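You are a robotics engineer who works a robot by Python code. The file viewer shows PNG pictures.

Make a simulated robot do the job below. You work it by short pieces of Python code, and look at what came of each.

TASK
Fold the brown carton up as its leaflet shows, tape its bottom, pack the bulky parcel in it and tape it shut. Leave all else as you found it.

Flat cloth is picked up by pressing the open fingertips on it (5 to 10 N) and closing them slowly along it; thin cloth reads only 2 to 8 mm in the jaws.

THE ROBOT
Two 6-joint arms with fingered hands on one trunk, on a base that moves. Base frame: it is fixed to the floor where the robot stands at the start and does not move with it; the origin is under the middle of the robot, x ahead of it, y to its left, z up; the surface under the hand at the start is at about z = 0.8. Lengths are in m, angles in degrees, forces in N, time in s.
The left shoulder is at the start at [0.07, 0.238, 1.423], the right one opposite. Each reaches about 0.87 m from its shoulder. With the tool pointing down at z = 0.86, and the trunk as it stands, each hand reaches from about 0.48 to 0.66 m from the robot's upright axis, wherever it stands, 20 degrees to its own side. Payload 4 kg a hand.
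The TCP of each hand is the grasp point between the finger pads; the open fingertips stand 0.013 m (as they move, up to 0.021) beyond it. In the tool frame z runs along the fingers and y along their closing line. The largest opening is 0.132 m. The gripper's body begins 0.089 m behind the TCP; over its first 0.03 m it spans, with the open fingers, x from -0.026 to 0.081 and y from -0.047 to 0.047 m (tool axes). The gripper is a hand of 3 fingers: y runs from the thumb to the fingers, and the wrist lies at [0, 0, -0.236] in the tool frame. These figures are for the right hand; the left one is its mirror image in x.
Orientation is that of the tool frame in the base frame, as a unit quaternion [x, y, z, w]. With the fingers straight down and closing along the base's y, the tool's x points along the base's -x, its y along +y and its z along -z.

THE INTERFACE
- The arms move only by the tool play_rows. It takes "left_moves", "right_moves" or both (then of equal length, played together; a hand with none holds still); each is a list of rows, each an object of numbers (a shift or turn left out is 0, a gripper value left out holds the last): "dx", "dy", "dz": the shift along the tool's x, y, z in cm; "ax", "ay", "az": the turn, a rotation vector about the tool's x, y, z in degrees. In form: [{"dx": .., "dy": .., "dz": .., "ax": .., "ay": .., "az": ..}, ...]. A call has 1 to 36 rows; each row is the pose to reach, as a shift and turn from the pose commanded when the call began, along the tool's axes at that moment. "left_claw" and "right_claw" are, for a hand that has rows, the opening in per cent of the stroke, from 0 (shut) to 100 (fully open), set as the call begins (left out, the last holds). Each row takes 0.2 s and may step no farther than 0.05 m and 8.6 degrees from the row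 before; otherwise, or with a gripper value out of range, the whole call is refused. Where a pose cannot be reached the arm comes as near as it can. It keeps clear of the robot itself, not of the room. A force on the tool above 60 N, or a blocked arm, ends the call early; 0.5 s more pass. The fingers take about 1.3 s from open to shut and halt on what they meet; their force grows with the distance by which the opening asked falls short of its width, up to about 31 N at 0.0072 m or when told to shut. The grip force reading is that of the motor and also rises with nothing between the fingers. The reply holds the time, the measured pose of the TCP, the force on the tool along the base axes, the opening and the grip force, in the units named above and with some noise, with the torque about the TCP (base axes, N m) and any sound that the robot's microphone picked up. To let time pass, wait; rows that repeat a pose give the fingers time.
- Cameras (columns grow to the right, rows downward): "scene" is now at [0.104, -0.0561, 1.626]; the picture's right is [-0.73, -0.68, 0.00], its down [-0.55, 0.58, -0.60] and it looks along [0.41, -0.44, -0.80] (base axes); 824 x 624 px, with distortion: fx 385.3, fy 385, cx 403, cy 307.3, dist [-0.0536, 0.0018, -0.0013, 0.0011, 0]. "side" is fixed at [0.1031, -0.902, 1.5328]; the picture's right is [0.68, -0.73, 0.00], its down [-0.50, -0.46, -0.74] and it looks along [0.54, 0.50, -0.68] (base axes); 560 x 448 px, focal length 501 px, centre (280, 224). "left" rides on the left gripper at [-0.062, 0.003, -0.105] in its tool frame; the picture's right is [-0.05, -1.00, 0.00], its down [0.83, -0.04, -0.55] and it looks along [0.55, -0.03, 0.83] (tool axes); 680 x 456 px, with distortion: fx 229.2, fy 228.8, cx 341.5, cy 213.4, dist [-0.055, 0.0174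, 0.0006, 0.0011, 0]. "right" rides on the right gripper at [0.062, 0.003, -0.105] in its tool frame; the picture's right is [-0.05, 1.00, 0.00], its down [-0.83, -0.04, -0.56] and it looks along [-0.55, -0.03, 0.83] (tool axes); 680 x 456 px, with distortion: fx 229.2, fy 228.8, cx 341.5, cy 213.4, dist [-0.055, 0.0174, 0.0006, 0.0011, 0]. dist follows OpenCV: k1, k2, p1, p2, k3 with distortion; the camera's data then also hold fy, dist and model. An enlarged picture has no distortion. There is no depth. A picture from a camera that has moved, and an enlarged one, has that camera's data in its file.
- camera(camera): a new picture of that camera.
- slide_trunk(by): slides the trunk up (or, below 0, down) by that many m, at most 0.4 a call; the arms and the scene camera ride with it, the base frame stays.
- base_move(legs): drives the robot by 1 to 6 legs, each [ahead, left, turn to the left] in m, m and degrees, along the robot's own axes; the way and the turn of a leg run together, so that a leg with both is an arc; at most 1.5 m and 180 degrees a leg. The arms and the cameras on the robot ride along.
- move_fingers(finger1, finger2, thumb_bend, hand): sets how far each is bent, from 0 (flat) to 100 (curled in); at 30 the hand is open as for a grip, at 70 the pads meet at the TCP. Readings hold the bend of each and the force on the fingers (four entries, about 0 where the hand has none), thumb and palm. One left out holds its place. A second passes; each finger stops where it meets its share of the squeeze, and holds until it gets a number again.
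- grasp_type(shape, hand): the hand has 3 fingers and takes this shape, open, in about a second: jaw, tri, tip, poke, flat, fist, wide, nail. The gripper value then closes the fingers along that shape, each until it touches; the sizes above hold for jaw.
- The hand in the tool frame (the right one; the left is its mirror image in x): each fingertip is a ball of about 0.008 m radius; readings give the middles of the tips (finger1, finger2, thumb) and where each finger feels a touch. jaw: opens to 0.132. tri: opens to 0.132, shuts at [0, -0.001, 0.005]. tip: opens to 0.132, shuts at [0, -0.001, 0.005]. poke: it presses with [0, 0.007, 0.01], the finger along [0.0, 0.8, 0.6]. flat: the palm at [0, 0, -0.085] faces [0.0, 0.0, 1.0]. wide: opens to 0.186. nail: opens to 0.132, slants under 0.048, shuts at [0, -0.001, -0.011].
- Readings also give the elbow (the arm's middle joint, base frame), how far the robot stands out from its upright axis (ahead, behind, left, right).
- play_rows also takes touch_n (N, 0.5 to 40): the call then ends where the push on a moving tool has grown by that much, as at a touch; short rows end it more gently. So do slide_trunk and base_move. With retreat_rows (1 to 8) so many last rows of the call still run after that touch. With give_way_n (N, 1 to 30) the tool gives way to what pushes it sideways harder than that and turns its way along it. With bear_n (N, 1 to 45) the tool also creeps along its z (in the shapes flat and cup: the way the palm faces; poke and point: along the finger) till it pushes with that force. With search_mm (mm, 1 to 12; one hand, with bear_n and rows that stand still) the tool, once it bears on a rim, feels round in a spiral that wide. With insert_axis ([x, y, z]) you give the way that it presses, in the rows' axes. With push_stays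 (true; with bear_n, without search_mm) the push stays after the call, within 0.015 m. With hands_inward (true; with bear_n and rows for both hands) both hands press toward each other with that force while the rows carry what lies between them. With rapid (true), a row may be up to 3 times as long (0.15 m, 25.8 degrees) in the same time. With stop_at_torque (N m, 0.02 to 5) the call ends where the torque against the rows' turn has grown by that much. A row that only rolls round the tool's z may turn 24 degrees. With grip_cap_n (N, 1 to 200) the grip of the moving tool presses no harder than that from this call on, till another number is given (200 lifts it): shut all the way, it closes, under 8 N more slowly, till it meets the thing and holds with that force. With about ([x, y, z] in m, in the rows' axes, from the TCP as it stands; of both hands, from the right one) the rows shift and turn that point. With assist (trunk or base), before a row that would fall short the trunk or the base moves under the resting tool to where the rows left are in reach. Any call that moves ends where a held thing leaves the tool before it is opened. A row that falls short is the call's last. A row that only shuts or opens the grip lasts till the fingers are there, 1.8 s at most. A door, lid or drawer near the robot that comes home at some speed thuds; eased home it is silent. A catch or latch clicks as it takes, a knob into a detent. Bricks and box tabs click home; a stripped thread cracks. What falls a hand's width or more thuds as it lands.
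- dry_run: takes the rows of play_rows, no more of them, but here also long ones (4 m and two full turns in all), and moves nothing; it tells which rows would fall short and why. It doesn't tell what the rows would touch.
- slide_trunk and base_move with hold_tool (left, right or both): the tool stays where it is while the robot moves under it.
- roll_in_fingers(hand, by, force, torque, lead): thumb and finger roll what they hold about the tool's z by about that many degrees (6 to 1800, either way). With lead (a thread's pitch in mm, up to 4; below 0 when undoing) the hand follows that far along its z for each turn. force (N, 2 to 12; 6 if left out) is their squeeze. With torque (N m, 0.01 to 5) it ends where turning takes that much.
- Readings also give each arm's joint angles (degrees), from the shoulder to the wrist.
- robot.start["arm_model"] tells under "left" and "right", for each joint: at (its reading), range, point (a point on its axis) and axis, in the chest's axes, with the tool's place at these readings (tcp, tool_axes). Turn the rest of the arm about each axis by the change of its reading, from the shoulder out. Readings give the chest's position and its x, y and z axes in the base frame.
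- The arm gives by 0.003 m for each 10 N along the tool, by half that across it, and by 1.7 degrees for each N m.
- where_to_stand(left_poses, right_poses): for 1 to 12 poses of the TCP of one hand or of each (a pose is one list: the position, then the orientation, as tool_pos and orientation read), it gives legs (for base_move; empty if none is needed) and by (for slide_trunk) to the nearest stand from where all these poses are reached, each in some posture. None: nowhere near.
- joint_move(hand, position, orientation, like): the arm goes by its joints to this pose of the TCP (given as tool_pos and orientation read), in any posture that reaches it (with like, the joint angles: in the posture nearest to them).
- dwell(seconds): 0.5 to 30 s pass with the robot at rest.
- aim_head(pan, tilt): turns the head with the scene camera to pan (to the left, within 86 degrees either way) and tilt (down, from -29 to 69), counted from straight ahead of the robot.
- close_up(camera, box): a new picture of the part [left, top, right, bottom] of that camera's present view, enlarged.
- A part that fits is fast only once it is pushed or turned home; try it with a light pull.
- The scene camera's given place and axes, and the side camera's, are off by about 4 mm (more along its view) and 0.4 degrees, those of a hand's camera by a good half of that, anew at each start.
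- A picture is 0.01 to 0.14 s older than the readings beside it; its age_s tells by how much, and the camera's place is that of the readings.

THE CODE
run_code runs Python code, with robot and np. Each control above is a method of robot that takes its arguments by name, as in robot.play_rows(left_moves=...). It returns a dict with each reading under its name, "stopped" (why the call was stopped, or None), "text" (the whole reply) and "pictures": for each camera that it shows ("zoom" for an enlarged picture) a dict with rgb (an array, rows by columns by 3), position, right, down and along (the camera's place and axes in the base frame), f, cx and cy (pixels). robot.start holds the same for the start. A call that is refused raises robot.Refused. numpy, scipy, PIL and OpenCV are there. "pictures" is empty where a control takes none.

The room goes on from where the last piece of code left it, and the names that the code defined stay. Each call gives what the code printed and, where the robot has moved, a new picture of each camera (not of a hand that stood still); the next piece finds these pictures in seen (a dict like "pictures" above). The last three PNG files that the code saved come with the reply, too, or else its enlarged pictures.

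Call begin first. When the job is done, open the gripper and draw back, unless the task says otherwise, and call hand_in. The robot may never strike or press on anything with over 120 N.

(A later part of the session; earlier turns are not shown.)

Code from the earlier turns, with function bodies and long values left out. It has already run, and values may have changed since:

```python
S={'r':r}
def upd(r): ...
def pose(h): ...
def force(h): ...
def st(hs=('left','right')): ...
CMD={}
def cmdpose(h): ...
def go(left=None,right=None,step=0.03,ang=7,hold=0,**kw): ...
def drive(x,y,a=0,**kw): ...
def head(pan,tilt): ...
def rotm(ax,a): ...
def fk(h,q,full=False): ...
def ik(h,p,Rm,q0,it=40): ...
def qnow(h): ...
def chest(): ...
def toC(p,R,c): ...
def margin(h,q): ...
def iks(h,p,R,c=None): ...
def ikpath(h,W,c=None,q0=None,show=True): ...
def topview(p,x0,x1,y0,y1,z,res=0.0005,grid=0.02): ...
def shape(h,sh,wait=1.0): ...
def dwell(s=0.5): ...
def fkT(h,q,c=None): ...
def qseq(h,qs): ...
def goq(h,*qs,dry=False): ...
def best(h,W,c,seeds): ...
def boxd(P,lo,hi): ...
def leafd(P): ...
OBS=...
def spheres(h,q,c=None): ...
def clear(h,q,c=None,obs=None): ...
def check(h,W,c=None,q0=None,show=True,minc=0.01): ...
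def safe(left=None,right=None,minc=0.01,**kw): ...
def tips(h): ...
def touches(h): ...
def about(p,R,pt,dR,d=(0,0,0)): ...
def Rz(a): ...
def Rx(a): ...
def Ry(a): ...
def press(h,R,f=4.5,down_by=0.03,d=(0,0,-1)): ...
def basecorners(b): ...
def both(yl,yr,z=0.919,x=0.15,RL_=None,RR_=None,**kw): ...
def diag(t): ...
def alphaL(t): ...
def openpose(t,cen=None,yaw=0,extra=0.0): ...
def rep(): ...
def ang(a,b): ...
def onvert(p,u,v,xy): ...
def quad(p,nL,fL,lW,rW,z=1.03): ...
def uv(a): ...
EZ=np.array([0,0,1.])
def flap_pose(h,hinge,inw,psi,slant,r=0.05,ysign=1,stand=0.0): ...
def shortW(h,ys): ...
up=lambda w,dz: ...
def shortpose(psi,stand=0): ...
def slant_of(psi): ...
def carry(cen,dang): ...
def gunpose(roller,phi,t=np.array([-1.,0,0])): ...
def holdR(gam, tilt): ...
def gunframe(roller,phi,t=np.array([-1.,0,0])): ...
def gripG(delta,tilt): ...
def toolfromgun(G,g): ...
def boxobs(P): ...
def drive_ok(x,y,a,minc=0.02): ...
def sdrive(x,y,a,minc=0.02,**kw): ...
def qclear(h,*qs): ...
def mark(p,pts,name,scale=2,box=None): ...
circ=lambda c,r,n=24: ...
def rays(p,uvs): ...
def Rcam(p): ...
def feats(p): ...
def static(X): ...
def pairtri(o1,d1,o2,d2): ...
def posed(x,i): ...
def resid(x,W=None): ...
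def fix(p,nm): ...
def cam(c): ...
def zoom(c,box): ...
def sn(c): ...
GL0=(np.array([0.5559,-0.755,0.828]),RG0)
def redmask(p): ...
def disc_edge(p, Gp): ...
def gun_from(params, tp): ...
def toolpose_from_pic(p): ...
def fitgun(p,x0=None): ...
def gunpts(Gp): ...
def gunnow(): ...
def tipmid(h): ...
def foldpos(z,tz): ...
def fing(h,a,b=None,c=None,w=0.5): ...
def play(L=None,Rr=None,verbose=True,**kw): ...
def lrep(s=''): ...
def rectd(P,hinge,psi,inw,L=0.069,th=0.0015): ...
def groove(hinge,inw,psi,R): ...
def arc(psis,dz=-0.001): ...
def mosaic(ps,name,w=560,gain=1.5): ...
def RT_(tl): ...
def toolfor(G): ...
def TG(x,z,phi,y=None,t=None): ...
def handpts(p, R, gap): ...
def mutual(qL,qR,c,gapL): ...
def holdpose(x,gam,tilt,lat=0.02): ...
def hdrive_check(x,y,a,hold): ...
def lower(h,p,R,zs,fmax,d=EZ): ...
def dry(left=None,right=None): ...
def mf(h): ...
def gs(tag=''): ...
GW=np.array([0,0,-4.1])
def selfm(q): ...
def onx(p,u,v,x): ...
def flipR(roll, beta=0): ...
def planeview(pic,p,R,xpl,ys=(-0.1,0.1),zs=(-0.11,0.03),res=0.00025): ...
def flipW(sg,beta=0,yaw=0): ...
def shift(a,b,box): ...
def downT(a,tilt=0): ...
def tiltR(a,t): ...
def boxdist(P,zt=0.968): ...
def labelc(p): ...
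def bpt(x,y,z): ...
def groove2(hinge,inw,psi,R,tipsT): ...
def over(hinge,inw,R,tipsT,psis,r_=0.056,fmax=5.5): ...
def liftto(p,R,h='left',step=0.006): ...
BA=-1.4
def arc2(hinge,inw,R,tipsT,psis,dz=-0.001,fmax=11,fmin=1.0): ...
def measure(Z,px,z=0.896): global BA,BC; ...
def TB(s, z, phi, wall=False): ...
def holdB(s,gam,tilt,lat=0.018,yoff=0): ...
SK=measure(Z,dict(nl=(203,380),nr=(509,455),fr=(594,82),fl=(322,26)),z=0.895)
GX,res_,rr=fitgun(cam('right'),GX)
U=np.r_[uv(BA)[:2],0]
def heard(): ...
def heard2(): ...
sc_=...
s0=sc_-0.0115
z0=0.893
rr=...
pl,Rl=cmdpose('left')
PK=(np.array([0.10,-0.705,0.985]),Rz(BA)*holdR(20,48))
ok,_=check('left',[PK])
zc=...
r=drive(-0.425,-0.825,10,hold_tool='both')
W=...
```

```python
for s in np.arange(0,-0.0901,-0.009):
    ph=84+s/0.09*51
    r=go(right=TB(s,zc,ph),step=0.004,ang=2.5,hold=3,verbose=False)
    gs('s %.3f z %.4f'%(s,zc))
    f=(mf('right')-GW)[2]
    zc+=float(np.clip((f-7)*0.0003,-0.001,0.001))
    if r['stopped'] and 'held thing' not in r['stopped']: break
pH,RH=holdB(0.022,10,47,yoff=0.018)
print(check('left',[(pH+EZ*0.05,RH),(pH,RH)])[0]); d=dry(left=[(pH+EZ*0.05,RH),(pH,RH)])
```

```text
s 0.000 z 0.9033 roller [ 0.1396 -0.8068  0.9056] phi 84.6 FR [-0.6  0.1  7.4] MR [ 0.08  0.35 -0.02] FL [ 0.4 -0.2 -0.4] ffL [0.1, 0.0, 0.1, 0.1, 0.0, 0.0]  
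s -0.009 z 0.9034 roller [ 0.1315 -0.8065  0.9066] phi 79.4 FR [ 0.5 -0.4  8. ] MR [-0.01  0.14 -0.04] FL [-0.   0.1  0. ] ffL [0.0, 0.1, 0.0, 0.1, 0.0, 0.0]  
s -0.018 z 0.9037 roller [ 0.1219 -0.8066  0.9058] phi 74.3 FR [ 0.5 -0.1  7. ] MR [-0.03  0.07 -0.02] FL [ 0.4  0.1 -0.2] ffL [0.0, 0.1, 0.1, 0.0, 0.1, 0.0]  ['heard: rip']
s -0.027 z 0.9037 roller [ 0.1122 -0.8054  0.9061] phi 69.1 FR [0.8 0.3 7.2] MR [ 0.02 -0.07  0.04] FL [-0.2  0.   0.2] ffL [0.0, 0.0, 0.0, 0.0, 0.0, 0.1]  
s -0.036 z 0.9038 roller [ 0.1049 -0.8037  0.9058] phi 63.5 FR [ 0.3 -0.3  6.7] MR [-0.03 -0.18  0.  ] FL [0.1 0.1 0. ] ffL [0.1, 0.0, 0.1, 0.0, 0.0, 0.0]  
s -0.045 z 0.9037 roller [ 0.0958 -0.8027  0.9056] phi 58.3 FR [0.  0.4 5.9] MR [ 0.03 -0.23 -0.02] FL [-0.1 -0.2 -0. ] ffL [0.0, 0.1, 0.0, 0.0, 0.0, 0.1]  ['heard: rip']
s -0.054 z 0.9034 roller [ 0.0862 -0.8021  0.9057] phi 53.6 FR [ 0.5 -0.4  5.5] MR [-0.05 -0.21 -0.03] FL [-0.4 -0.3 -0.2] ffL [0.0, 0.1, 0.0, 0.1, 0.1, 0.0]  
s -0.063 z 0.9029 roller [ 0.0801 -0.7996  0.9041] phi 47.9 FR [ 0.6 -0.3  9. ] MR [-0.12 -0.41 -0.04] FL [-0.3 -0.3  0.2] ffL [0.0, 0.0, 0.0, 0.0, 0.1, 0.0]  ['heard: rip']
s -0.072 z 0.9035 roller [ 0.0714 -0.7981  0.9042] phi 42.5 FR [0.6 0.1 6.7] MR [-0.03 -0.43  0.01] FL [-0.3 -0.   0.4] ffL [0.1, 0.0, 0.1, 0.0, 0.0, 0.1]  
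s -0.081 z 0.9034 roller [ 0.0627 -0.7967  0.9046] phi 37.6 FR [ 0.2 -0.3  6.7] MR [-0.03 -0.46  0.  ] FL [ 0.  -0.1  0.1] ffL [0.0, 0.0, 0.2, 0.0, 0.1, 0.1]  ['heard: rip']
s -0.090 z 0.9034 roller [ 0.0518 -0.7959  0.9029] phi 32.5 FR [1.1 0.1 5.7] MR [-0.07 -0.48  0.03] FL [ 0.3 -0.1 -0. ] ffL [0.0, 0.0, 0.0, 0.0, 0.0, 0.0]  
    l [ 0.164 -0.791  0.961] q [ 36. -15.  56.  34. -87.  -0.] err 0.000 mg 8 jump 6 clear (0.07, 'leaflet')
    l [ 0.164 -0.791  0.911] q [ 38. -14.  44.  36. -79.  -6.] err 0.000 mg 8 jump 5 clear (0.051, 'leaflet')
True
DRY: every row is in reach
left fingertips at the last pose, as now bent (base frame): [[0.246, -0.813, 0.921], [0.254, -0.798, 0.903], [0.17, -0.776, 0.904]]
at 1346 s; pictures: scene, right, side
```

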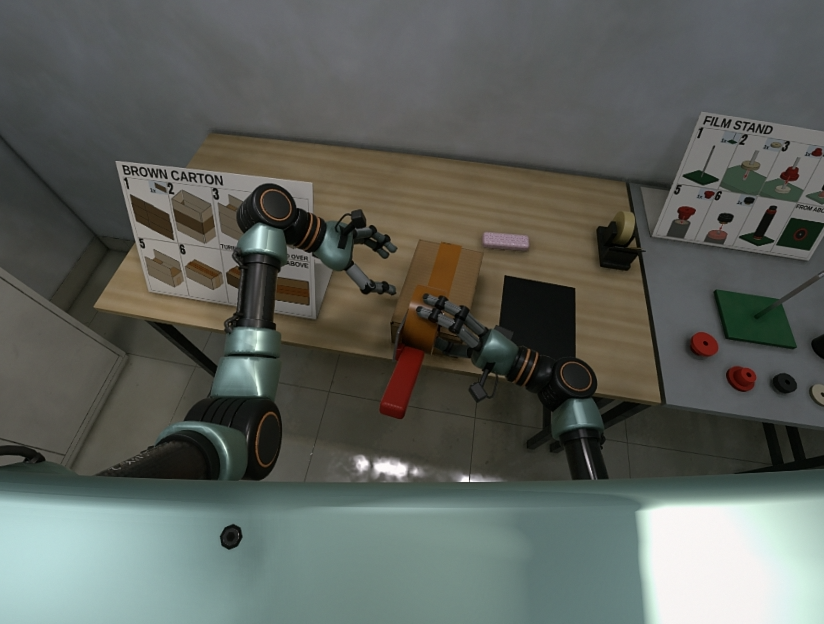

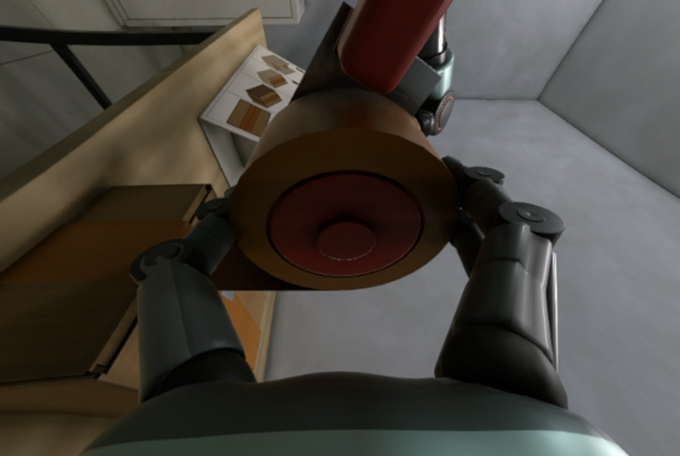

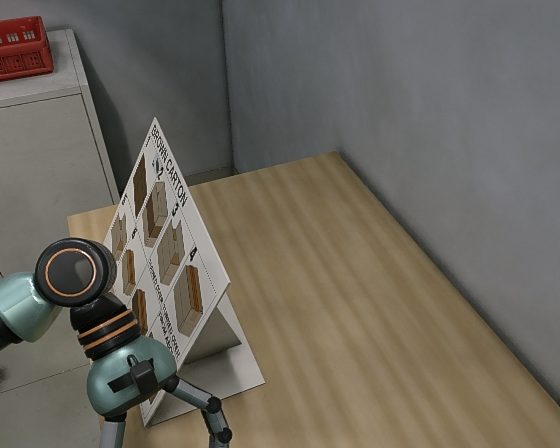

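```python
liftto(pH+EZ*0.05,RH,step=0.02)
print(pose('left')[0],S['r']['stopped'])
lower('left',pH,RH,[0.02,0.008,0.004,0.002,0.0,-0.002,-0.004,-0.006,-0.008,-0.010],12)
gs('held')
```

```text
[ 0.1635 -0.7912  0.9607] None
0.02 [ 0.163  -0.7898  0.9323] [-0.2 -0.  -0.1] [0.0, 0.0, 0.0, 0.0, 0.0, 0.0]
0.008 [ 0.1662 -0.7919  0.9183] [ 0.1 -0.1  0.2] [0.1, 0.0, 0.0, 0.0, 0.0, 0.1]
0.004 [ 0.163  -0.7904  0.9167] [ 0.1 -0.1  0. ] [0.2, 0.1, 0.0, 0.0, 0.0, 0.0]
0.002 [ 0.163  -0.7919  0.9135] [ 0.3 -0.  -0.1] [0.0, 0.0, 0.0, 0.1, 0.0, 0.0]
0.0 [ 0.1636 -0.7915  0.9126] [-0.8 -0.7  2.5] [0.0, 1.4, 0.1, 0.1, 1.3, 0.0]
-0.002 [ 0.1643 -0.7925  0.9105] [-1.1  0.5  6.2] [0.1, 1.3, 0.0, 0.1, 4.9, 0.0]
-0.004 [ 0.1645 -0.7926  0.9104] [-1.9  1.   9.8] [0.1, 2.9, 0.0, 0.0, 7.0, 0.0]
-0.006 [ 0.1645 -0.7926  0.9103] [-2.9  1.2 13.2] [0.0, 4.6, 0.0, 0.0, 9.6, 0.0]
held roller [ 0.0516 -0.7963  0.903 ] phi 32.5 FR [0.4 0.1 5. ] MR [-0.11 -0.4  -0.02] FL [-2.9  1.2 13.2] ffL [0.0, 4.6, 0.0, 0.0, 9.6, 0.0]
at 1358 s; pictures: scene, left, side
```

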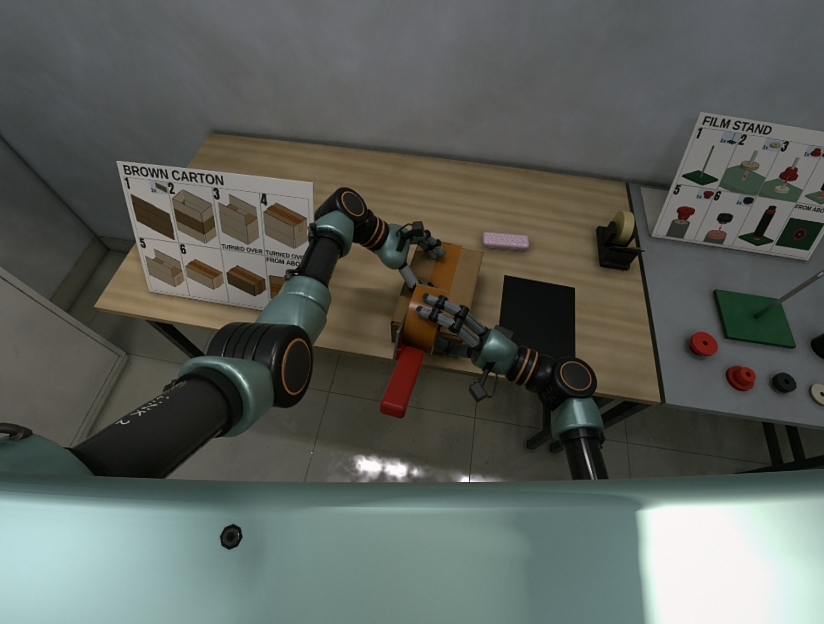

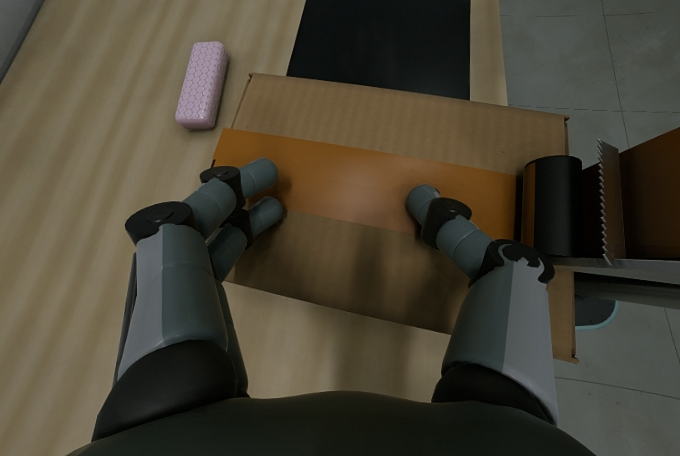

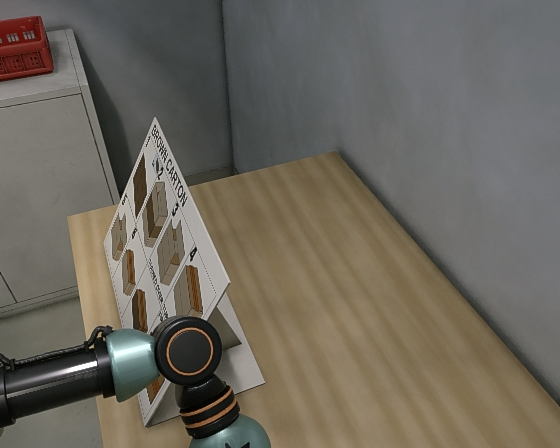

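```python
for s,ph in [(-0.097,30),(-0.103,28),(-0.1085,26)]:
    r=go(right=TB(s,zc,ph),step=0.004,ang=2.5,hold=3,verbose=False)
    gs('s %.3f z %.4f'%(s,zc))
    f=(mf('right')-GW)[2]
    zc+=float(np.clip((f-6)*0.0003,-0.001,0.001))
s0=-0.1095; z0=zc-0.0125; rr=0.0125
for th in [15,30,45,60,75,90]:
    t=np.radians(th)
    r=go(right=TB(s0-rr*np.sin(t),z0+rr*np.cos(t),26-th/90,th>40),step=0.003,hold=3,verbose=False)
    gs('th %d rr %.4f'%(th,rr))
    F=mf('right')-GW; n=-U*np.sin(t)+EZ*np.cos(t); f=F@n
    rr+=float(np.clip((f-(6-2*th/90))*0.0003,-0.001,0.001))
    if r['stopped'] and 'held thing' not in r['stopped']: break
sc_=s0-rr
for z in [0.885,0.879,0.873,0.867,0.862,0.858]:
    r=go(right=TB(sc_,z,25,1),step=0.003,hold=3,verbose=False)
    gs('z %.3f s %.4f'%(z,sc_))
    f=-(mf('right')-GW)@U
    sc_-=float(np.clip((f-4.2)*0.0003,-0.001,0.001))
    if r['stopped'] and 'held thing' not in r['stopped']: break
```

```text
s -0.097 z 0.9030 roller [ 0.0455 -0.7957  0.9027] phi 29.6 FR [0.3 0.1 5.4] MR [-0.02 -0.52 -0.01] FL [-3.2  1.3 13. ] ffL [0.1, 5.9, 0.0, 0.0, 7.1, 0.0]  ['heard: rip']
s -0.103 z 0.9028 roller [ 0.0363 -0.7968  0.9026] phi 28.3 FR [-0.2  0.1  4.4] MR [-0.04 -0.41  0.06] FL [-3.6  1.4 13.7] ffL [0.0, 5.4, 0.0, 0.0, 8.4, 0.0]  
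s -0.108 z 0.9023 roller [ 0.0342 -0.7914  0.9022] phi 25.8 FR [ 0.1 -0.1  5.1] MR [-0.12 -0.44 -0.03] FL [-3.7  1.5 13.3] ffL [0.0, 4.4, 0.1, 0.0, 8.7, 0.1]  
th 15 rr 0.0125 roller [ 0.0281 -0.7953  0.9028] phi 26.1 FR [-1.1  0.3  5. ] MR [ 0.02 -0.32  0.  ] FL [-3.1  0.9 12.8] ffL [0.0, 3.9, 0.0, 0.1, 8.8, 0.0]  
th 30 rr 0.0123 roller [ 0.0225 -0.7952  0.8985] phi 26.7 FR [-4.   0.3  4.2] MR [0.   0.12 0.07] FL [-2.2  1.2 12.5] ffL [0.0, 3.5, 0.0, 0.0, 8.5, 0.0]  
th 45 rr 0.0124 roller [ 0.0222 -0.7933  0.8961] phi 26.1 FR [-2.4  0.2  4.7] MR [-0.01 -0.13 -0.04] FL [-2.4  0.4 12.2] ffL [0.1, 3.6, 0.0, 0.0, 8.4, 0.1]  
th 60 rr 0.0124 roller [ 0.0196 -0.7937  0.8945] phi 26.0 FR [-3.3  0.3  6. ] MR [-0.05 -0.14  0.  ] FL [-2.   0.2 11.7] ffL [0.0, 3.4, 0.0, 0.0, 8.3, 0.0]  
th 75 rr 0.0128 roller [ 0.0153 -0.7933  0.8898] phi 26.4 FR [-4.3  0.4  1.8] MR [0.04 0.25 0.03] FL [-1.9  0.1 12.2] ffL [0.0, 4.8, 0.0, 0.0, 7.4, 0.0]  ['heard: rip']
th 90 rr 0.0129 roller [ 0.0152 -0.795   0.8851] phi 26.5 FR [-3.2  0.3  0.3] MR [ 0.05  0.26 -0.03] FL [-1.5  0.9 12.9] ffL [0.0, 3.4, 0.0, 0.0, 9.0, 0.0]  
z 0.885 s -0.1221 roller [ 0.0163 -0.7934  0.881 ] phi 26.6 FR [-3.7  0.2  0.4] MR [ 0.01  0.25 -0.01] FL [-2.3  0.4 12.9] ffL [0.1, 6.4, 0.0, 0.1, 5.7, 0.0]  
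z 0.879 s -0.1220 roller [ 0.0153 -0.7948  0.8742] phi 26.7 FR [-3.8  0.3  0.2] MR [-0.01  0.26  0.  ] FL [-2.1  0.7 12.5] ffL [0.0, 2.9, 0.0, 0.1, 10.3, 0.1]  
z 0.873 s -0.1219 roller [ 0.0159 -0.7938  0.8698] phi 26.4 FR [-3.2  0.4  0.4] MR [ 0.    0.23 -0.01] FL [-2.1  0.4 12.8] ffL [0.0, 5.7, 0.0, 0.1, 6.6, 0.0]  ['heard: rip']
z 0.867 s -0.1216 roller [ 0.0157 -0.7934  0.8634] phi 26.6 FR [-3.3  0.2  0.3] MR [ 0.    0.29 -0.05] FL [-2.4  1.1 12.6] ffL [0.0, 3.1, 0.0, 0.0, 9.2, 0.1]  
z 0.862 s -0.1213 roller [ 0.016  -0.7935  0.8585] phi 26.6 FR [-4.   0.2  0. ] MR [-0.02  0.32 -0.03] FL [-2.3  0.5 12.6] ffL [0.1, 4.8, 0.0, 0.0, 7.9, 0.0]  
z 0.858 s -0.1213 roller [ 0.0155 -0.7931  0.8523] phi 26.8 FR [-4.5  0.6  0. ] MR [ 0.04  0.36 -0.02] FL [-1.7  0.7 12.5] ffL [0.1, 2.8, 0.0, 0.1, 10.2, 0.0]
at 1377 s; pictures: scene, right, side
```

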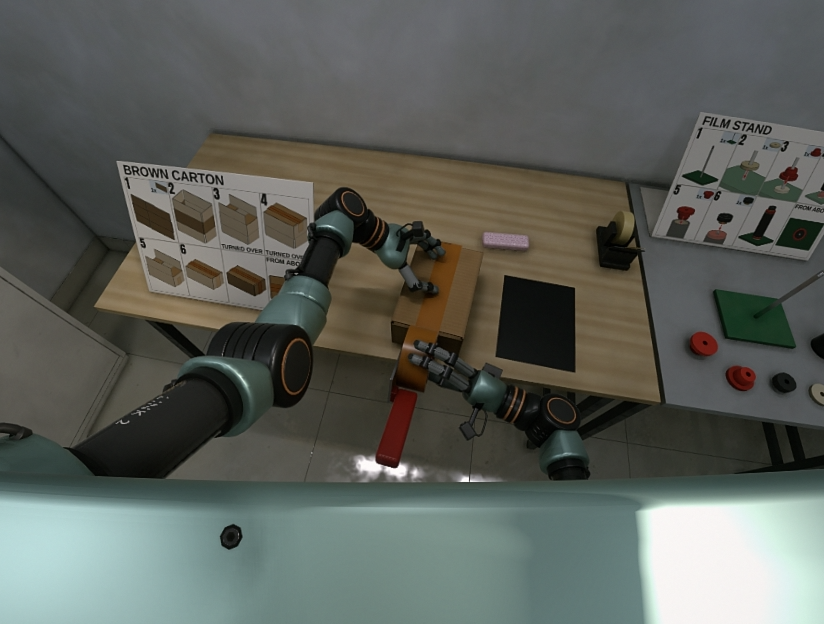

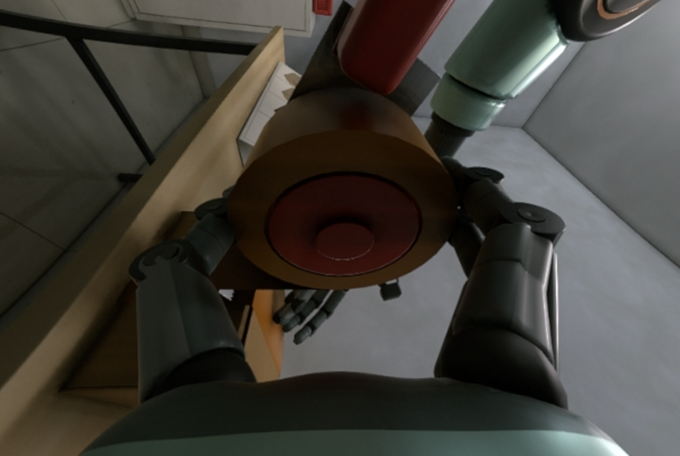

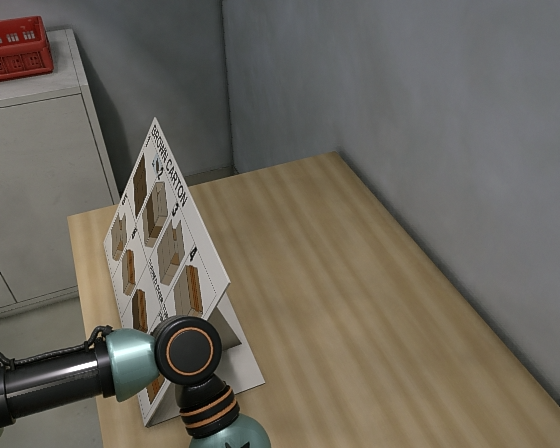

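```python
def snds(): return ' '.join(l for l in S['r']['text'].split('\n') if 'heard' in l)
for z in [0.856,0.8545,0.853]:
    r=go(right=TB(sc_,z,25,1),step=0.003,hold=3,verbose=False)
    gs('z %.3f s %.4f'%(z,sc_))
    f=-(mf('right')-GW)@U
    sc_-=float(np.clip((f-4.2)*0.0003,-0.001,0.001))
    if 'rip' in snds(): break
zcut=z
for ph in [31,36,41,44,47,49,51,53]:
    r=go(right=TB(sc_,zcut,ph,1),step=0.003,ang=2,hold=3,verbose=False)
    gs('phi %d s %.4f'%(ph,sc_))
    if 'snap' in snds(): break
    f=-(mf('right')-GW)@U
    sc_-=float(np.clip((f-4.5)*0.0003,-0.001,0.001))
```

```text
z 0.856 s -0.1214 roller [ 0.0163 -0.7933  0.8517] phi 26.7 FR [-4.   0.1  0.5] MR [-0.02  0.32 -0.05] FL [-1.3  0.8 12.2] ffL [0.1, 2.9, 0.0, 0.0, 9.9, 0.1]  ['heard: rip']
phi 31 s -0.1213 roller [ 0.0162 -0.7943  0.8508] phi 32.8 FR [-3.6 -0.1 -0.3] MR [0.04 0.35 0.  ] FL [-1.5  0.8 12.5] ffL [0.0, 3.9, 0.0, 0.1, 8.8, 0.0]  
phi 36 s -0.1210 roller [ 0.0159 -0.7933  0.8519] phi 37.6 FR [-3.5  0.4 -0.3] MR [ 0.04  0.39 -0.01] FL [-1.4  0.7 12.8] ffL [0.1, 4.1, 0.1, 0.0, 8.4, 0.0]  
phi 41 s -0.1207 roller [ 0.0159 -0.793   0.8514] phi 42.7 FR [-4.   0.6  0.3] MR [ 0.06  0.45 -0.03] FL [-1.9  0.4 12.7] ffL [0.1, 3.1, 0.0, 0.0, 9.7, 0.1]  
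phi 44 s -0.1206 roller [ 0.0165 -0.7934  0.8513] phi 45.8 FR [-5.1  0.7  0.4] MR [0.1  0.51 0.02] FL [-0.6  0.8 12.8] ffL [0.1, 5.0, 0.0, 0.0, 6.8, 0.0]  
phi 47 s -0.1208 roller [ 0.0162 -0.7937  0.8524] phi 48.7 FR [-4.3  0.5  0.2] MR [0.02 0.45 0.03] FL [-1.5  0.7 12.5] ffL [0.0, 4.5, 0.1, 0.1, 8.3, 0.1]  
phi 49 s -0.1207 roller [ 0.016  -0.7935  0.8517] phi 50.9 FR [-4.3  1.1 -0.2] MR [0.02 0.35 0.03] FL [-0.9  0.6 12.2] ffL [0.0, 3.9, 0.0, 0.0, 8.7, 0.1]  ['heard: snap']
at 1387 s; pictures: scene, right, side
```

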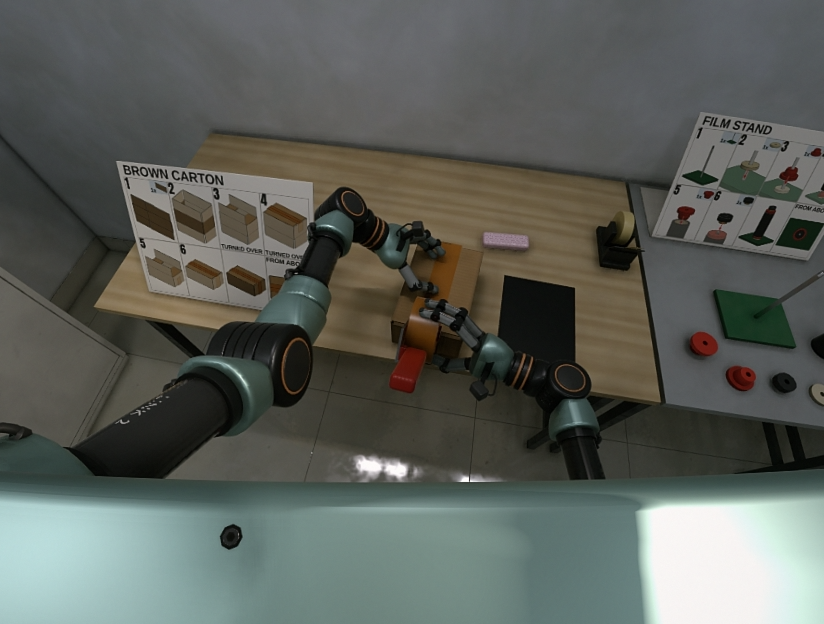

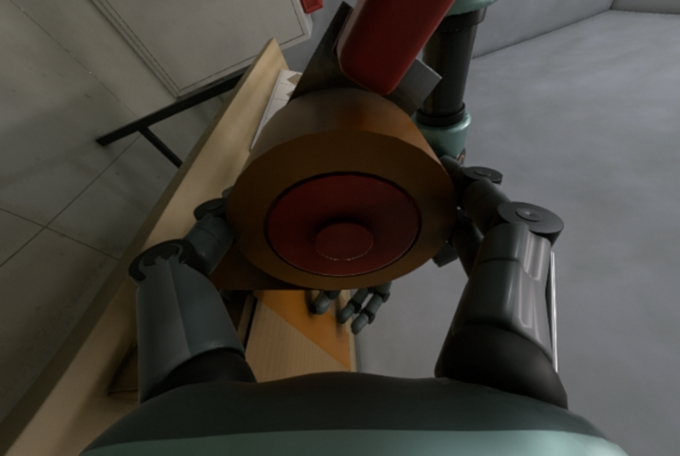

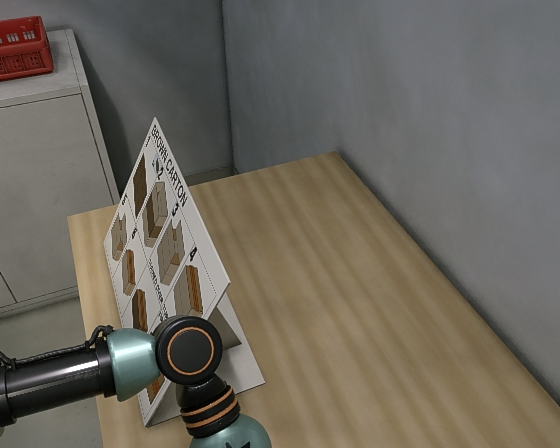

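```python
r=go(right=TB(-0.14,zcut+0.002,49,1),step=0.004,hold=2,verbose=False); gs('off')
W=[toolfor(gunframe([-0.01,-0.81,0.90],50,-uv(SK))),toolfor(gunframe([0.02,-0.98,0.96],70,-uv(SK)))]
print(check('right',W)[0]); d=dry(right=W)
if 'every row' in d['text']:
    for w in W:
        liftto(*w,h='right',step=0.02); gs('away')
pl,Rl=cmdpose('left')
liftto(pl+EZ*0.04,Rl); print(pose('left')[0], force('left'))
ok,_=check('left',[PK]); print(ok)
if ok: liftto(*PK,step=0.02)
st()
```

```text
off roller [ 0.0015 -0.7918  0.8572] phi 49.8 FR [ 0.  -0.4  0.1] MR [-0.05 -0.04 -0.01] FL [-1.7  0.8 13.1] ffL [0.0, 3.9, 0.0, 0.1, 9.2, 0.0]  
    r [-0.039 -0.811  1.019] q [-24.   7. 112.  96. -61. -77.] err 0.000 mg 27 jump 3 clear (0.16, 'table')
    r [ 0.033 -0.985  1.082] q [-23.  56. 107. 146. -51. -69.] err 0.000 mg 18 jump 6 clear (0.193, 'table')
True
DRY: every row is in reach
right fingertips at the last pose, as now bent (base frame): [[0.038, -0.919, 1.132], [0.054, -0.933, 1.12], [-0.011, -0.891, 1.032]]
away roller [-0.0118 -0.8101  0.8991] phi 50.8 FR [-0.7  1.1 -0.5] MR [-0.03 -0.03 -0.02] FL [-1.5  1.7 13. ] ffL [0.0, 4.8, 0.0, 0.0, 8.6, 0.0]  
away roller [ 0.0205 -0.9796  0.9593] phi 70.6 FR [ 0.6  0.5 -0.3] MR [-0.04 -0.01 -0.03] FL [-1.7  2.2 13.4] ffL [0.1, 3.9, 0.0, 0.0, 9.4, 0.0]  
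[ 0.1632 -0.7917  0.9459] [-0.2058  0.4557  0.3   ]
    l [ 0.1   -0.705  0.985] q [ 22.  -6.  85.  43. -98.  15.] err 0.000 mg 9 jump 7 clear (0.068, 'leaflet')
True
 L p[ 0.1017 -0.7046  0.9844] z[ 0.18 -0.72 -0.67] y[0.97 0.24 0.  ] F[-1.1 -0.2 -0.5] M[0.01 0.   0.  ] gap 0.069 g 0.1 ff [0.1, 0.1, 0.1, 0.0, 0.1, 0.0] q[21.4, -5.2, 0.0, 85.3, 43.7, -97.9, 15.2]
 R p[ 0.0368 -0.9855  1.0796] z[ 0.25  0.97 -0.08] y[ 0.57 -0.08  0.81] F[-0.9 -0.5 -4.5] M[-0.02 -0.04 -0.03] gap 0.0957 g 31.2 ff [10.5, 16.4, 0.0, 0.1, 29.7, 0.0] q[-23.2, 55.8, 0.0, 106.9, 145.8, -51.0, -68.1]
  t 1396.9 base [-0.425 -0.828 10.2  ] chest z 1.3672 stopped: None ['right_touch: [[0.0103, 0.0507, 0.0063], [-0.0108, 0.0532, 0.0046], [-0.0007, -0.0513, 0.0038]]', "left joints allow a turn about the tool's z of: [180.0, -150.0]"]
at 1397 s; pictures: scene, right, left, side
```

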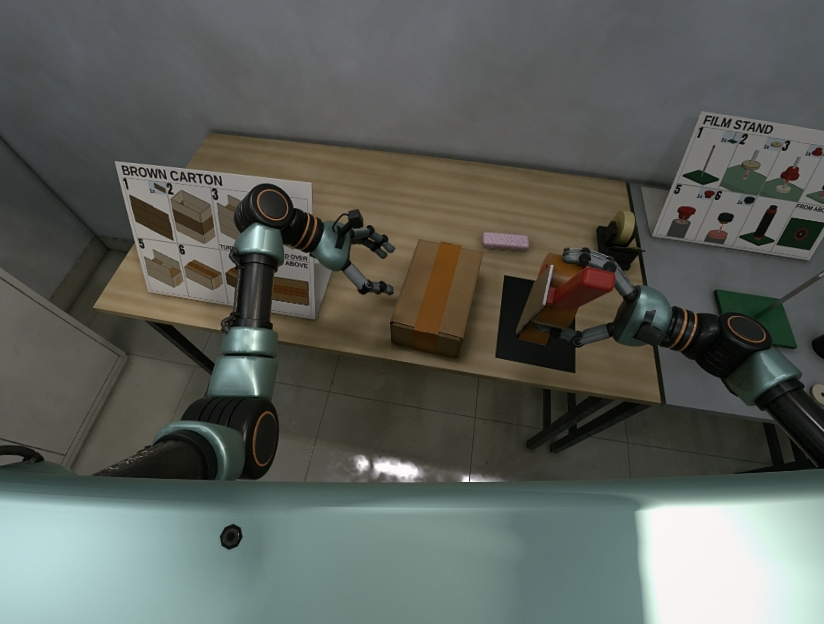

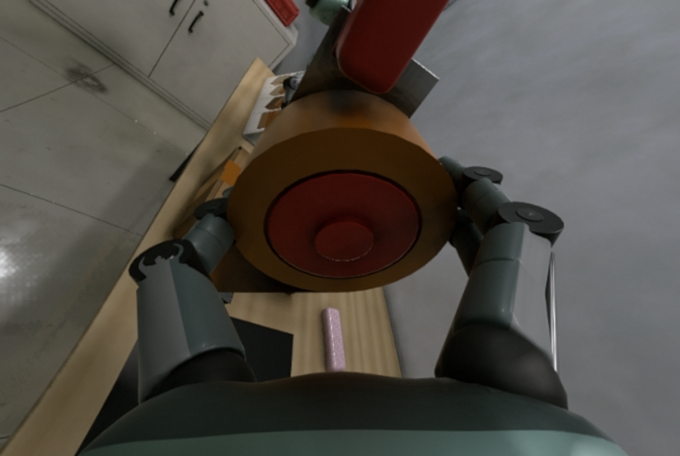

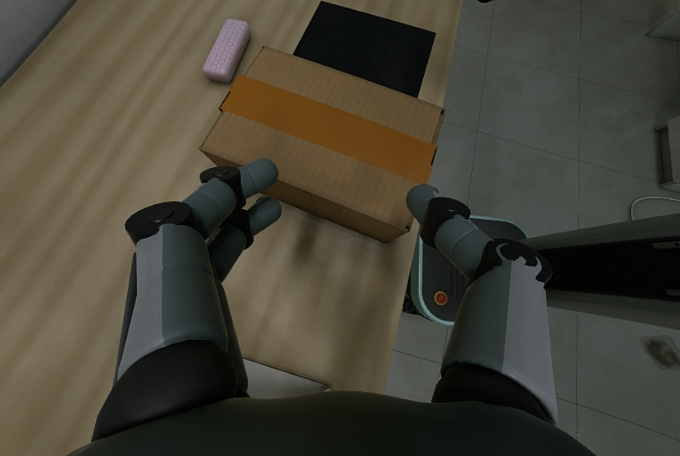

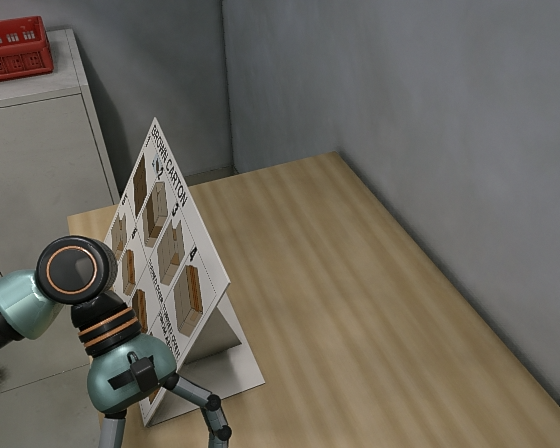

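```python
print(GL0[0],GL0[1].as_matrix())
```

```text
[ 0.5559 -0.755   0.828 ] [[-0.9862 -0.1653 -0.    ]
 [-0.1653  0.9862  0.    ]
 [ 0.      0.     -1.    ]]
at 1397 s; pictures: none, as the robot has not moved
```

```python
z1=robot.close_up(camera='scene',box=[360,225,520,375])
z2=robot.close_up(camera='scene',box=[105,150,335,330])
z3=robot.close_up(camera='left',box=[180,30,470,260])
```

```text
at 1397 s; pictures: 1148_zoom.png, 1149_zoom.png, 1150_zoom.png
```

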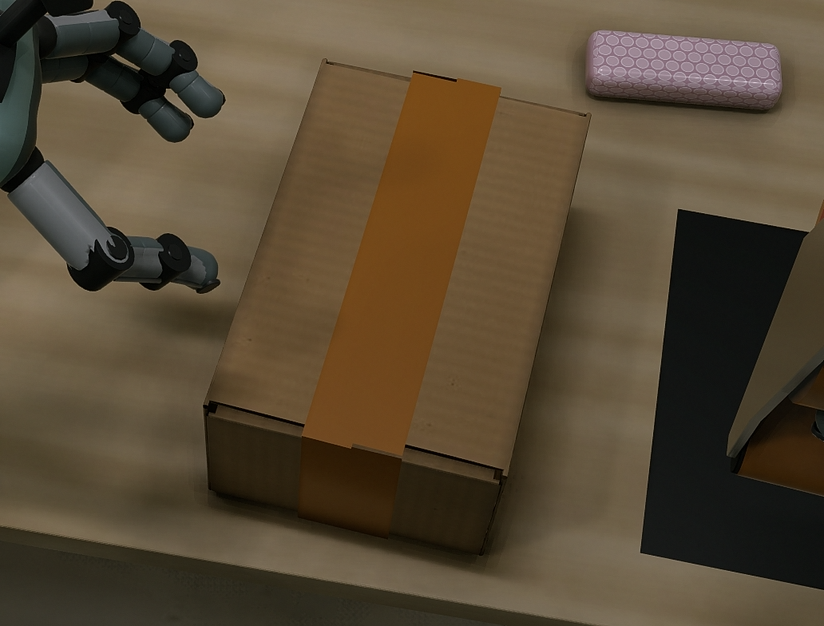

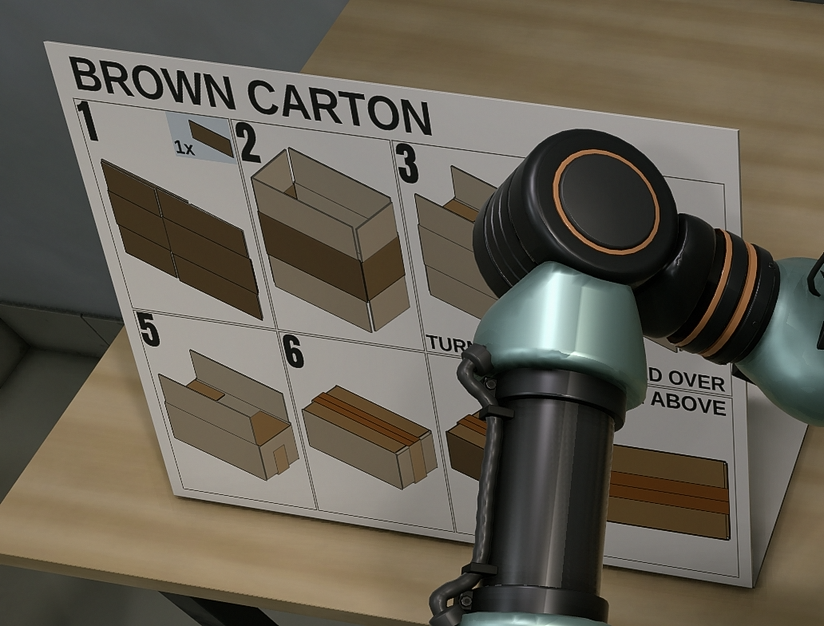

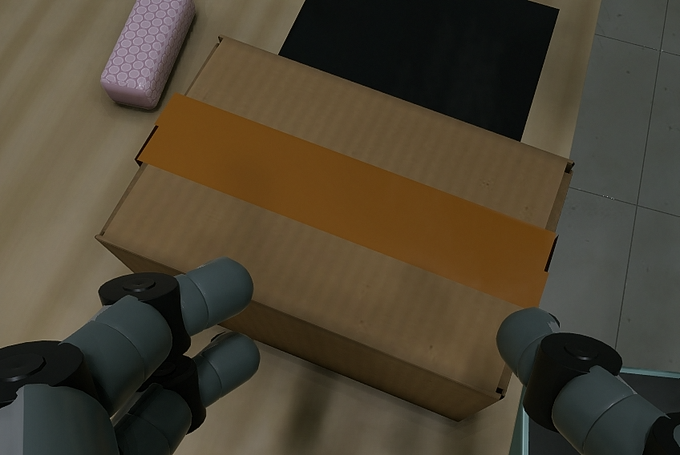

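```python
p=cam('right'); GXn,res,rad=fitgun(p,GX); print(GX.round(1),GXn.round(1),res,rad); GX=GXn
mark(p,gunpts(gun_from(GX,toolpose_from_pic(p))),'gunfit.png')
print(list(OBS.keys()))
print(robot.start.keys())
c1=np.array([-0.195,-0.73,1.48,20]); c0=chest()
for q in ([-30,15,120,43,-90,15],[-20,20,110,20,-60,0],[-40,20,115,0,-70,0],[0,15,120,0,-90,0],[-25,12,125,0,-90,0]):
    print(q,fkT('left',np.array(q,float),c1)[0].round(3),clear('left',np.array(q,float),c1),clear('left',np.array(q,float),np.r_[c0[:2],1.48,c0[3]]),margin('left',np.array(q,float)))
GL1=(GL0[0]+np.array([0.012,0,0]),GL0[1])
pt,Rt=toolfor(GL1); print(pt,Rt.as_matrix().round(2))
for c in ([-0.195,-0.73,1.48,20],[-0.18,-0.73,1.45,20],[-0.18,-0.75,1.42,20],[-0.16,-0.75,1.42,20],[-0.16,-0.75,1.42,10]):
    b=best('right',[(pt+EZ*0.15,Rt),(pt,Rt)],c,[[12,2,81,12,-74,-116]])
    print(c,None if b is None else (round(b[0]),[q.round(0) for q in b[1]]),basecorners([c[0],c[1],c[3]]).round(2)[:2])
```

```text
[  1.5 -11.5  -0.1  -5.5   1.6  -0.1] [  1.5 -13.6  -0.1  -6.7   0.9  -0.3] 0.35568005732032615 37.3952435235608
['table', 'leaflet', 'wall', 'cab', 'disp', 'film', 'grey', 'grey2']
dict_keys(['stopped', 'text', 't', 'left_tool_pos', 'left_orientation', 'left_contact_force', 'left_moment', 'left_finger_gap', 'left_grasp_force', 'left_shape', 'left_bend', 'left_finger forces', 'left_fingertips', 'left_joint angles', 'left_elbow', 'right_tool_pos', 'right_orientation', 'right_contact_force', 'right_moment', 'right_finger_gap', 'right_grasp_force', 'right_shape', 'right_bend', 'right_finger forces', 'right_fingertips', 'right_joint angles', 'right_elbow', 'trunk travel left (down, up)', 'robot x, y, heading', 'stands out', 'chest position', 'chest axes', 'head pan, tilt', 'pictures', 'arm_model'])
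[-30, 15, 120, 43, -90, 15] [-0.033 -0.49   0.959] (0.176, 'leaflet') (0.3, 'table') 24.0
[-20, 20, 110, 20, -60, 0] [ 0.096 -0.302  0.946] (0.098, 'leaflet') (0.234, 'table') 34.0
[-40, 20, 115, 0, -70, 0] [-0.117 -0.309  0.887] (0.186, 'table') (0.302, 'table') 26.0
[0, 15, 120, 0, -90, 0] [ 0.163 -0.238  1.101] (0.11, 'leaflet') (0.239, 'leaflet') 24.0
[-25, 12, 125, 0, -90, 0] [-0.001 -0.327  0.977] (0.162, 'leaflet') (0.299, 'table') 19.0
[ 0.4492 -0.7195  0.8311] [[-0.7  -0.7   0.09]
 [-0.69  0.71  0.12]
 [-0.15  0.03 -0.99]]
[-0.195, -0.73, 1.48, 20] None [[-0.01 -0.44]
 [ 0.13 -0.83]]
[-0.18, -0.73, 1.45, 20] (21, [array([  29.,   -1.,   71.,    4.,  -94., -114.]), array([  38.,   -1.,   29.,    5.,  -60., -116.])]) [[ 0.   -0.44]
 [ 0.15 -0.83]]
[-0.18, -0.75, 1.42, 20] (17, [array([  31.,   -4.,   73.,    1.,  -98., -113.]), array([  35.,   -3.,   39.,    2.,  -68., -114.])]) [[ 0.   -0.46]
 [ 0.15 -0.85]]
[-0.16, -0.75, 1.42, 20] (15, [array([  28.,   -5.,   79.,    0., -100., -113.]), array([  29.,   -4.,   49.,    1.,  -71., -113.])]) [[ 0.02 -0.46]
 [ 0.17 -0.85]]
[-0.16, -0.75, 1.42, 10] (7, [array([  35.,  -16.,   65.,   -8.,  -94., -117.]), array([  49.,  -12.,   12.,   -4.,  -55., -114.])]) [[ 0.07 -0.5 ]
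 [ 0.14 -0.91]]
at 1397 s; pictures: gunfit.png
```

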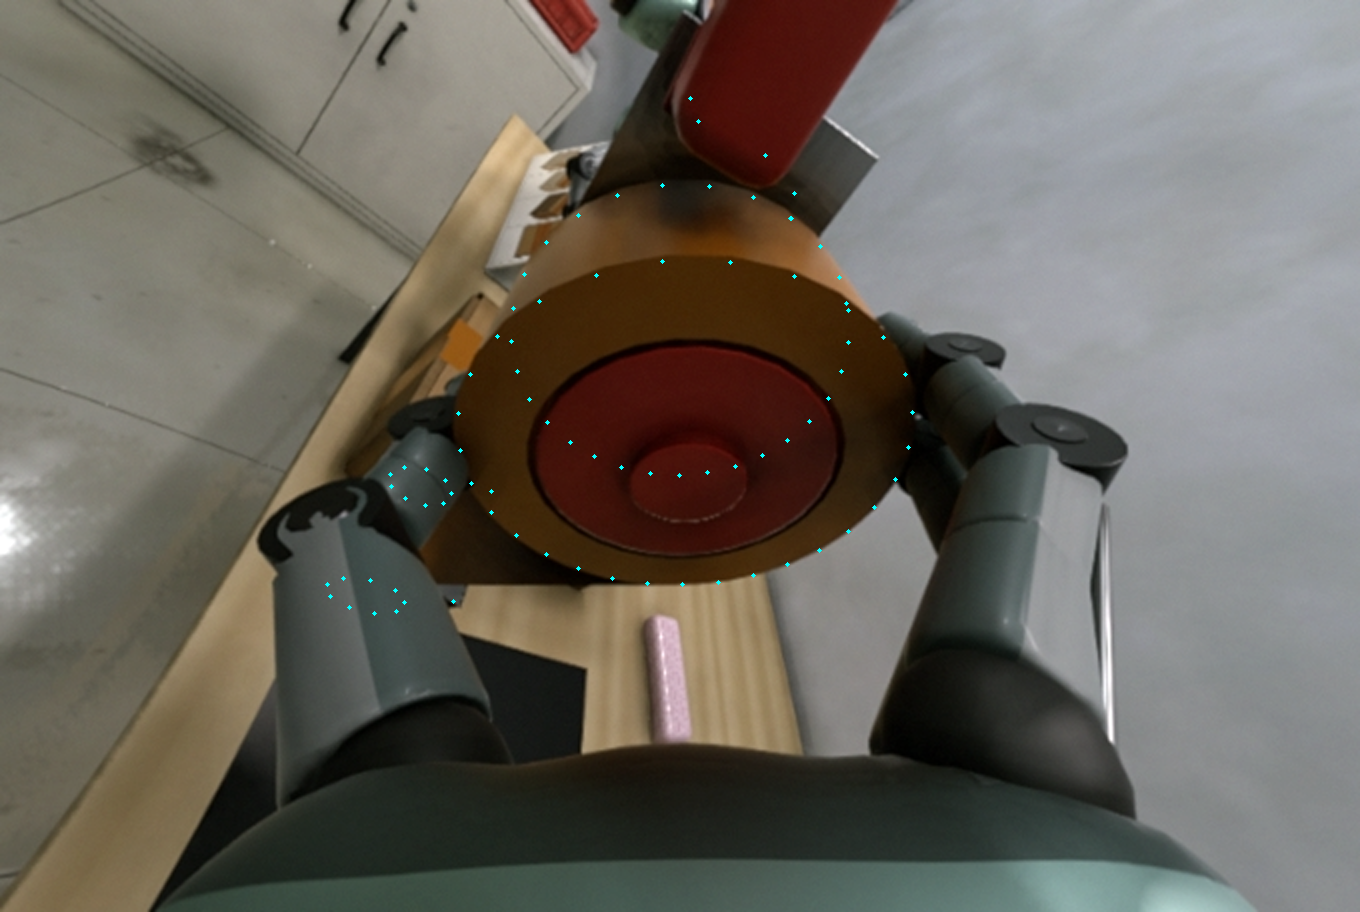

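```python
r=upd(robot.slide_trunk(by=0.07)); CMD.clear(); print(r['stopped'],chest())
qL=[-25,14,120,43,-90,15]
print(qclear('left',qL)); goq('left',qL,dry=True)
seq=qseq('left',[qL]); d=dry(left=seq[::max(1,len(seq)//10)]+[seq[-1]])
if 'every row' in d['text'] and qclear('left',qL)[0]>0.04:
    goq('left',qL)
st()
print(hdrive_check(-0.19,-0.73,20,[]))
c1=np.array([-0.19,-0.73,chest()[2],20])
b=best('right',[(pt+EZ*0.15,Rt),(pt+EZ*0.05,Rt),(pt,Rt)],c1,[[12,2,81,12,-74,-116]]); print(b)
q0=qnow('right'); q1=b[1][0]
for t in np.linspace(0,1,11):
    q=q0+(q1-q0)*t; p_,R_,_=fkT('right',q,c1); g=gunpts(gun_from(GX,(p_,R_)))
    print(q.round(0),p_.round(3),'gun min',g.min(0).round(3),'max',g.max(0).round(3),clear('right',q,c1), 'leaf %.3f'%OBS['leaflet'](g).min())
```

```text
None [-0.4208 -0.8271  1.434  10.2   ]
(0.125, 'leaflet')
     [ 0.082 -0.693  1.036] [ 0.19 -0.71 -0.68]
     [ 0.062 -0.681  1.018] [ 0.19 -0.69 -0.7 ]
     [ 0.041 -0.67   1.001] [ 0.19 -0.67 -0.72]
     [ 0.019 -0.66   0.986] [ 0.19 -0.65 -0.74]
     [-0.004 -0.651  0.973] [ 0.18 -0.63 -0.76]
     [-0.028 -0.643  0.962] [ 0.18 -0.61 -0.78]
     [-0.052 -0.636  0.952] [ 0.17 -0.59 -0.79]
     [-0.076 -0.63   0.944] [ 0.16 -0.57 -0.81]
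     [-0.101 -0.625  0.938] [ 0.14 -0.55 -0.82]
     [-0.126 -0.621  0.934] [ 0.13 -0.53 -0.84]
     [-0.15  -0.618  0.932] [ 0.11 -0.52 -0.85]
     [-0.175 -0.616  0.931] [ 0.09 -0.5  -0.86]
     [-0.175 -0.616  0.931] [ 0.09 -0.5  -0.86]
DRY: every row is in reach
left fingertips at the last pose, as now bent (base frame): [[0.015, -0.509, 0.931], [0.017, -0.488, 0.919], [-0.069, -0.486, 0.93]]
 L p[-0.1739 -0.617   0.9317] z[ 0.09 -0.5  -0.86] y[ 0.96  0.28 -0.06] F[-0.4  0.1  0.7] M[-0.01 -0.03 -0.01] gap 0.069 g 0.1 ff [0.0, 0.0, 0.0, 0.0, 0.1, 0.1] q[-25.1, 13.8, 0.0, 120.3, 42.7, -90.0, 15.0]
  t 1401.7 base [-0.425 -0.828 10.2  ] chest z 1.4342 stopped: None ['right_touch: [[0.0104, 0.0511, 0.0063], [-0.0116, 0.0531, 0.0045], [-0.0004, -0.0523, 0.0035]]', "left joints allow a turn about the tool's z of: [180.0, -150.0]"]
 L p[-0.1739 -0.617   0.9317] z[ 0.09 -0.5  -0.86] y[ 0.96  0.28 -0.06] F[-0.4  0.1  0.7] M[-0.01 -0.03 -0.01] gap 0.069 g 0.1 ff [0.0, 0.0, 0.0, 0.0, 0.1, 0.1] q[-25.1, 13.8, 0.0, 120.3, 42.7, -90.0, 15.0]
 R p[ 0.037  -0.9836  1.1504] z[ 0.25  0.97 -0.08] y[ 0.57 -0.08  0.81] F[ 0.1  0.7 -4.4] M[-0.05 -0.    0.  ] gap 0.0957 g 31.0 ff [10.6, 16.6, 0.0, 0.1, 29.7, 0.0] q[-23.2, 56.2, 0.0, 107.2, 146.1, -50.7, -67.8]
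  t 1401.7 base [-0.425 -0.828 10.2  ] chest z 1.4342 stopped: None ['right_touch: [[0.0104, 0.0511, 0.0063], [-0.0116, 0.0531, 0.0045], [-0.0004, -0.0523, 0.0035]]', "left joints allow a turn about the tool's z of: [180.0, -150.0]"]
{'left': [0.085, 23.7, 0.0], 'right': [0.235, 17.9, 0.0]} {'left': [-25.0, 14.0, 120.0, 43.0, -90.0, 15.0], 'right': [-23.0, 56.0, 107.0, 146.0, -51.0, -68.0]}
True
(np.float64(19.883254608024373), [array([  31.491 ,   -1.0045,   70.5597,    3.9946,  -95.1167, -113.593 ]), array([  32.5854,   -0.8487,   50.6043,    4.2478,  -76.308 , -115.0082]), array([  38.3136,   -0.7672,   31.2676,    4.7671,  -62.7391, -116.157 ])])
[-23.  56. 107. 146. -51. -68.] [ 0.288 -0.806  1.151] gun min [ 0.195 -0.831  1.015] max [ 0.349 -0.776  1.319] (0.245, 'disp') leaf 0.247
[-18.  50. 104. 132. -55. -72.] [ 0.299 -0.803  1.122] gun min [ 0.172 -0.842  0.985] max [ 0.361 -0.767  1.271] (0.239, 'disp') leaf 0.246
[-12.  45. 100. 118. -60. -77.] [ 0.315 -0.798  1.09 ] gun min [ 0.162 -0.852  0.958] max [ 0.377 -0.756  1.213] (0.237, 'disp') leaf 0.238
[ -7.  39.  96. 103. -64. -82.] [ 0.333 -0.792  1.057] gun min [ 0.164 -0.857  0.934] max [ 0.406 -0.744  1.153] (0.241, 'disp') leaf 0.222
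[ -1.  33.  93.  89. -68. -86.] [ 0.354 -0.785  1.025] gun min [ 0.175 -0.859  0.915] max [ 0.442 -0.731  1.096] (0.242, 'table') leaf 0.202
[  4.  28.  89.  75. -73. -91.] [ 0.374 -0.776  0.997] gun min [ 0.19  -0.856  0.902] max [ 0.474 -0.717  1.052] (0.226, 'table') leaf 0.196
[ 10.  22.  85.  61. -77. -95.] [ 0.393 -0.766  0.975] gun min [ 0.207 -0.847  0.895] max [ 0.503 -0.704  1.027] (0.212, 'table') leaf 0.200
[  15.   16.   82.   47.  -82. -100.] [ 0.411 -0.755  0.961] gun min [ 0.225 -0.833  0.896] max [ 0.527 -0.691  1.007] (0.2, 'wall') leaf 0.204
[  21.   10.   78.   32.  -86. -104.] [ 0.426 -0.744  0.956] gun min [ 0.242 -0.814  0.905] max [ 0.548 -0.68   0.995] (0.187, 'wall') leaf 0.212
[  26.    5.   74.   18.  -91. -109.] [ 0.439 -0.732  0.963] gun min [ 0.257 -0.792  0.924] max [ 0.566 -0.669  0.993] (0.176, 'wall') leaf 0.223
[  31.   -1.   71.    4.  -95. -114.] [ 0.449 -0.72   0.981] gun min [ 0.271 -0.782  0.954] max [ 0.58  -0.66   1.002] (0.17, 'wall') leaf 0.236
at 1402 s; pictures: scene, right, left, side
```

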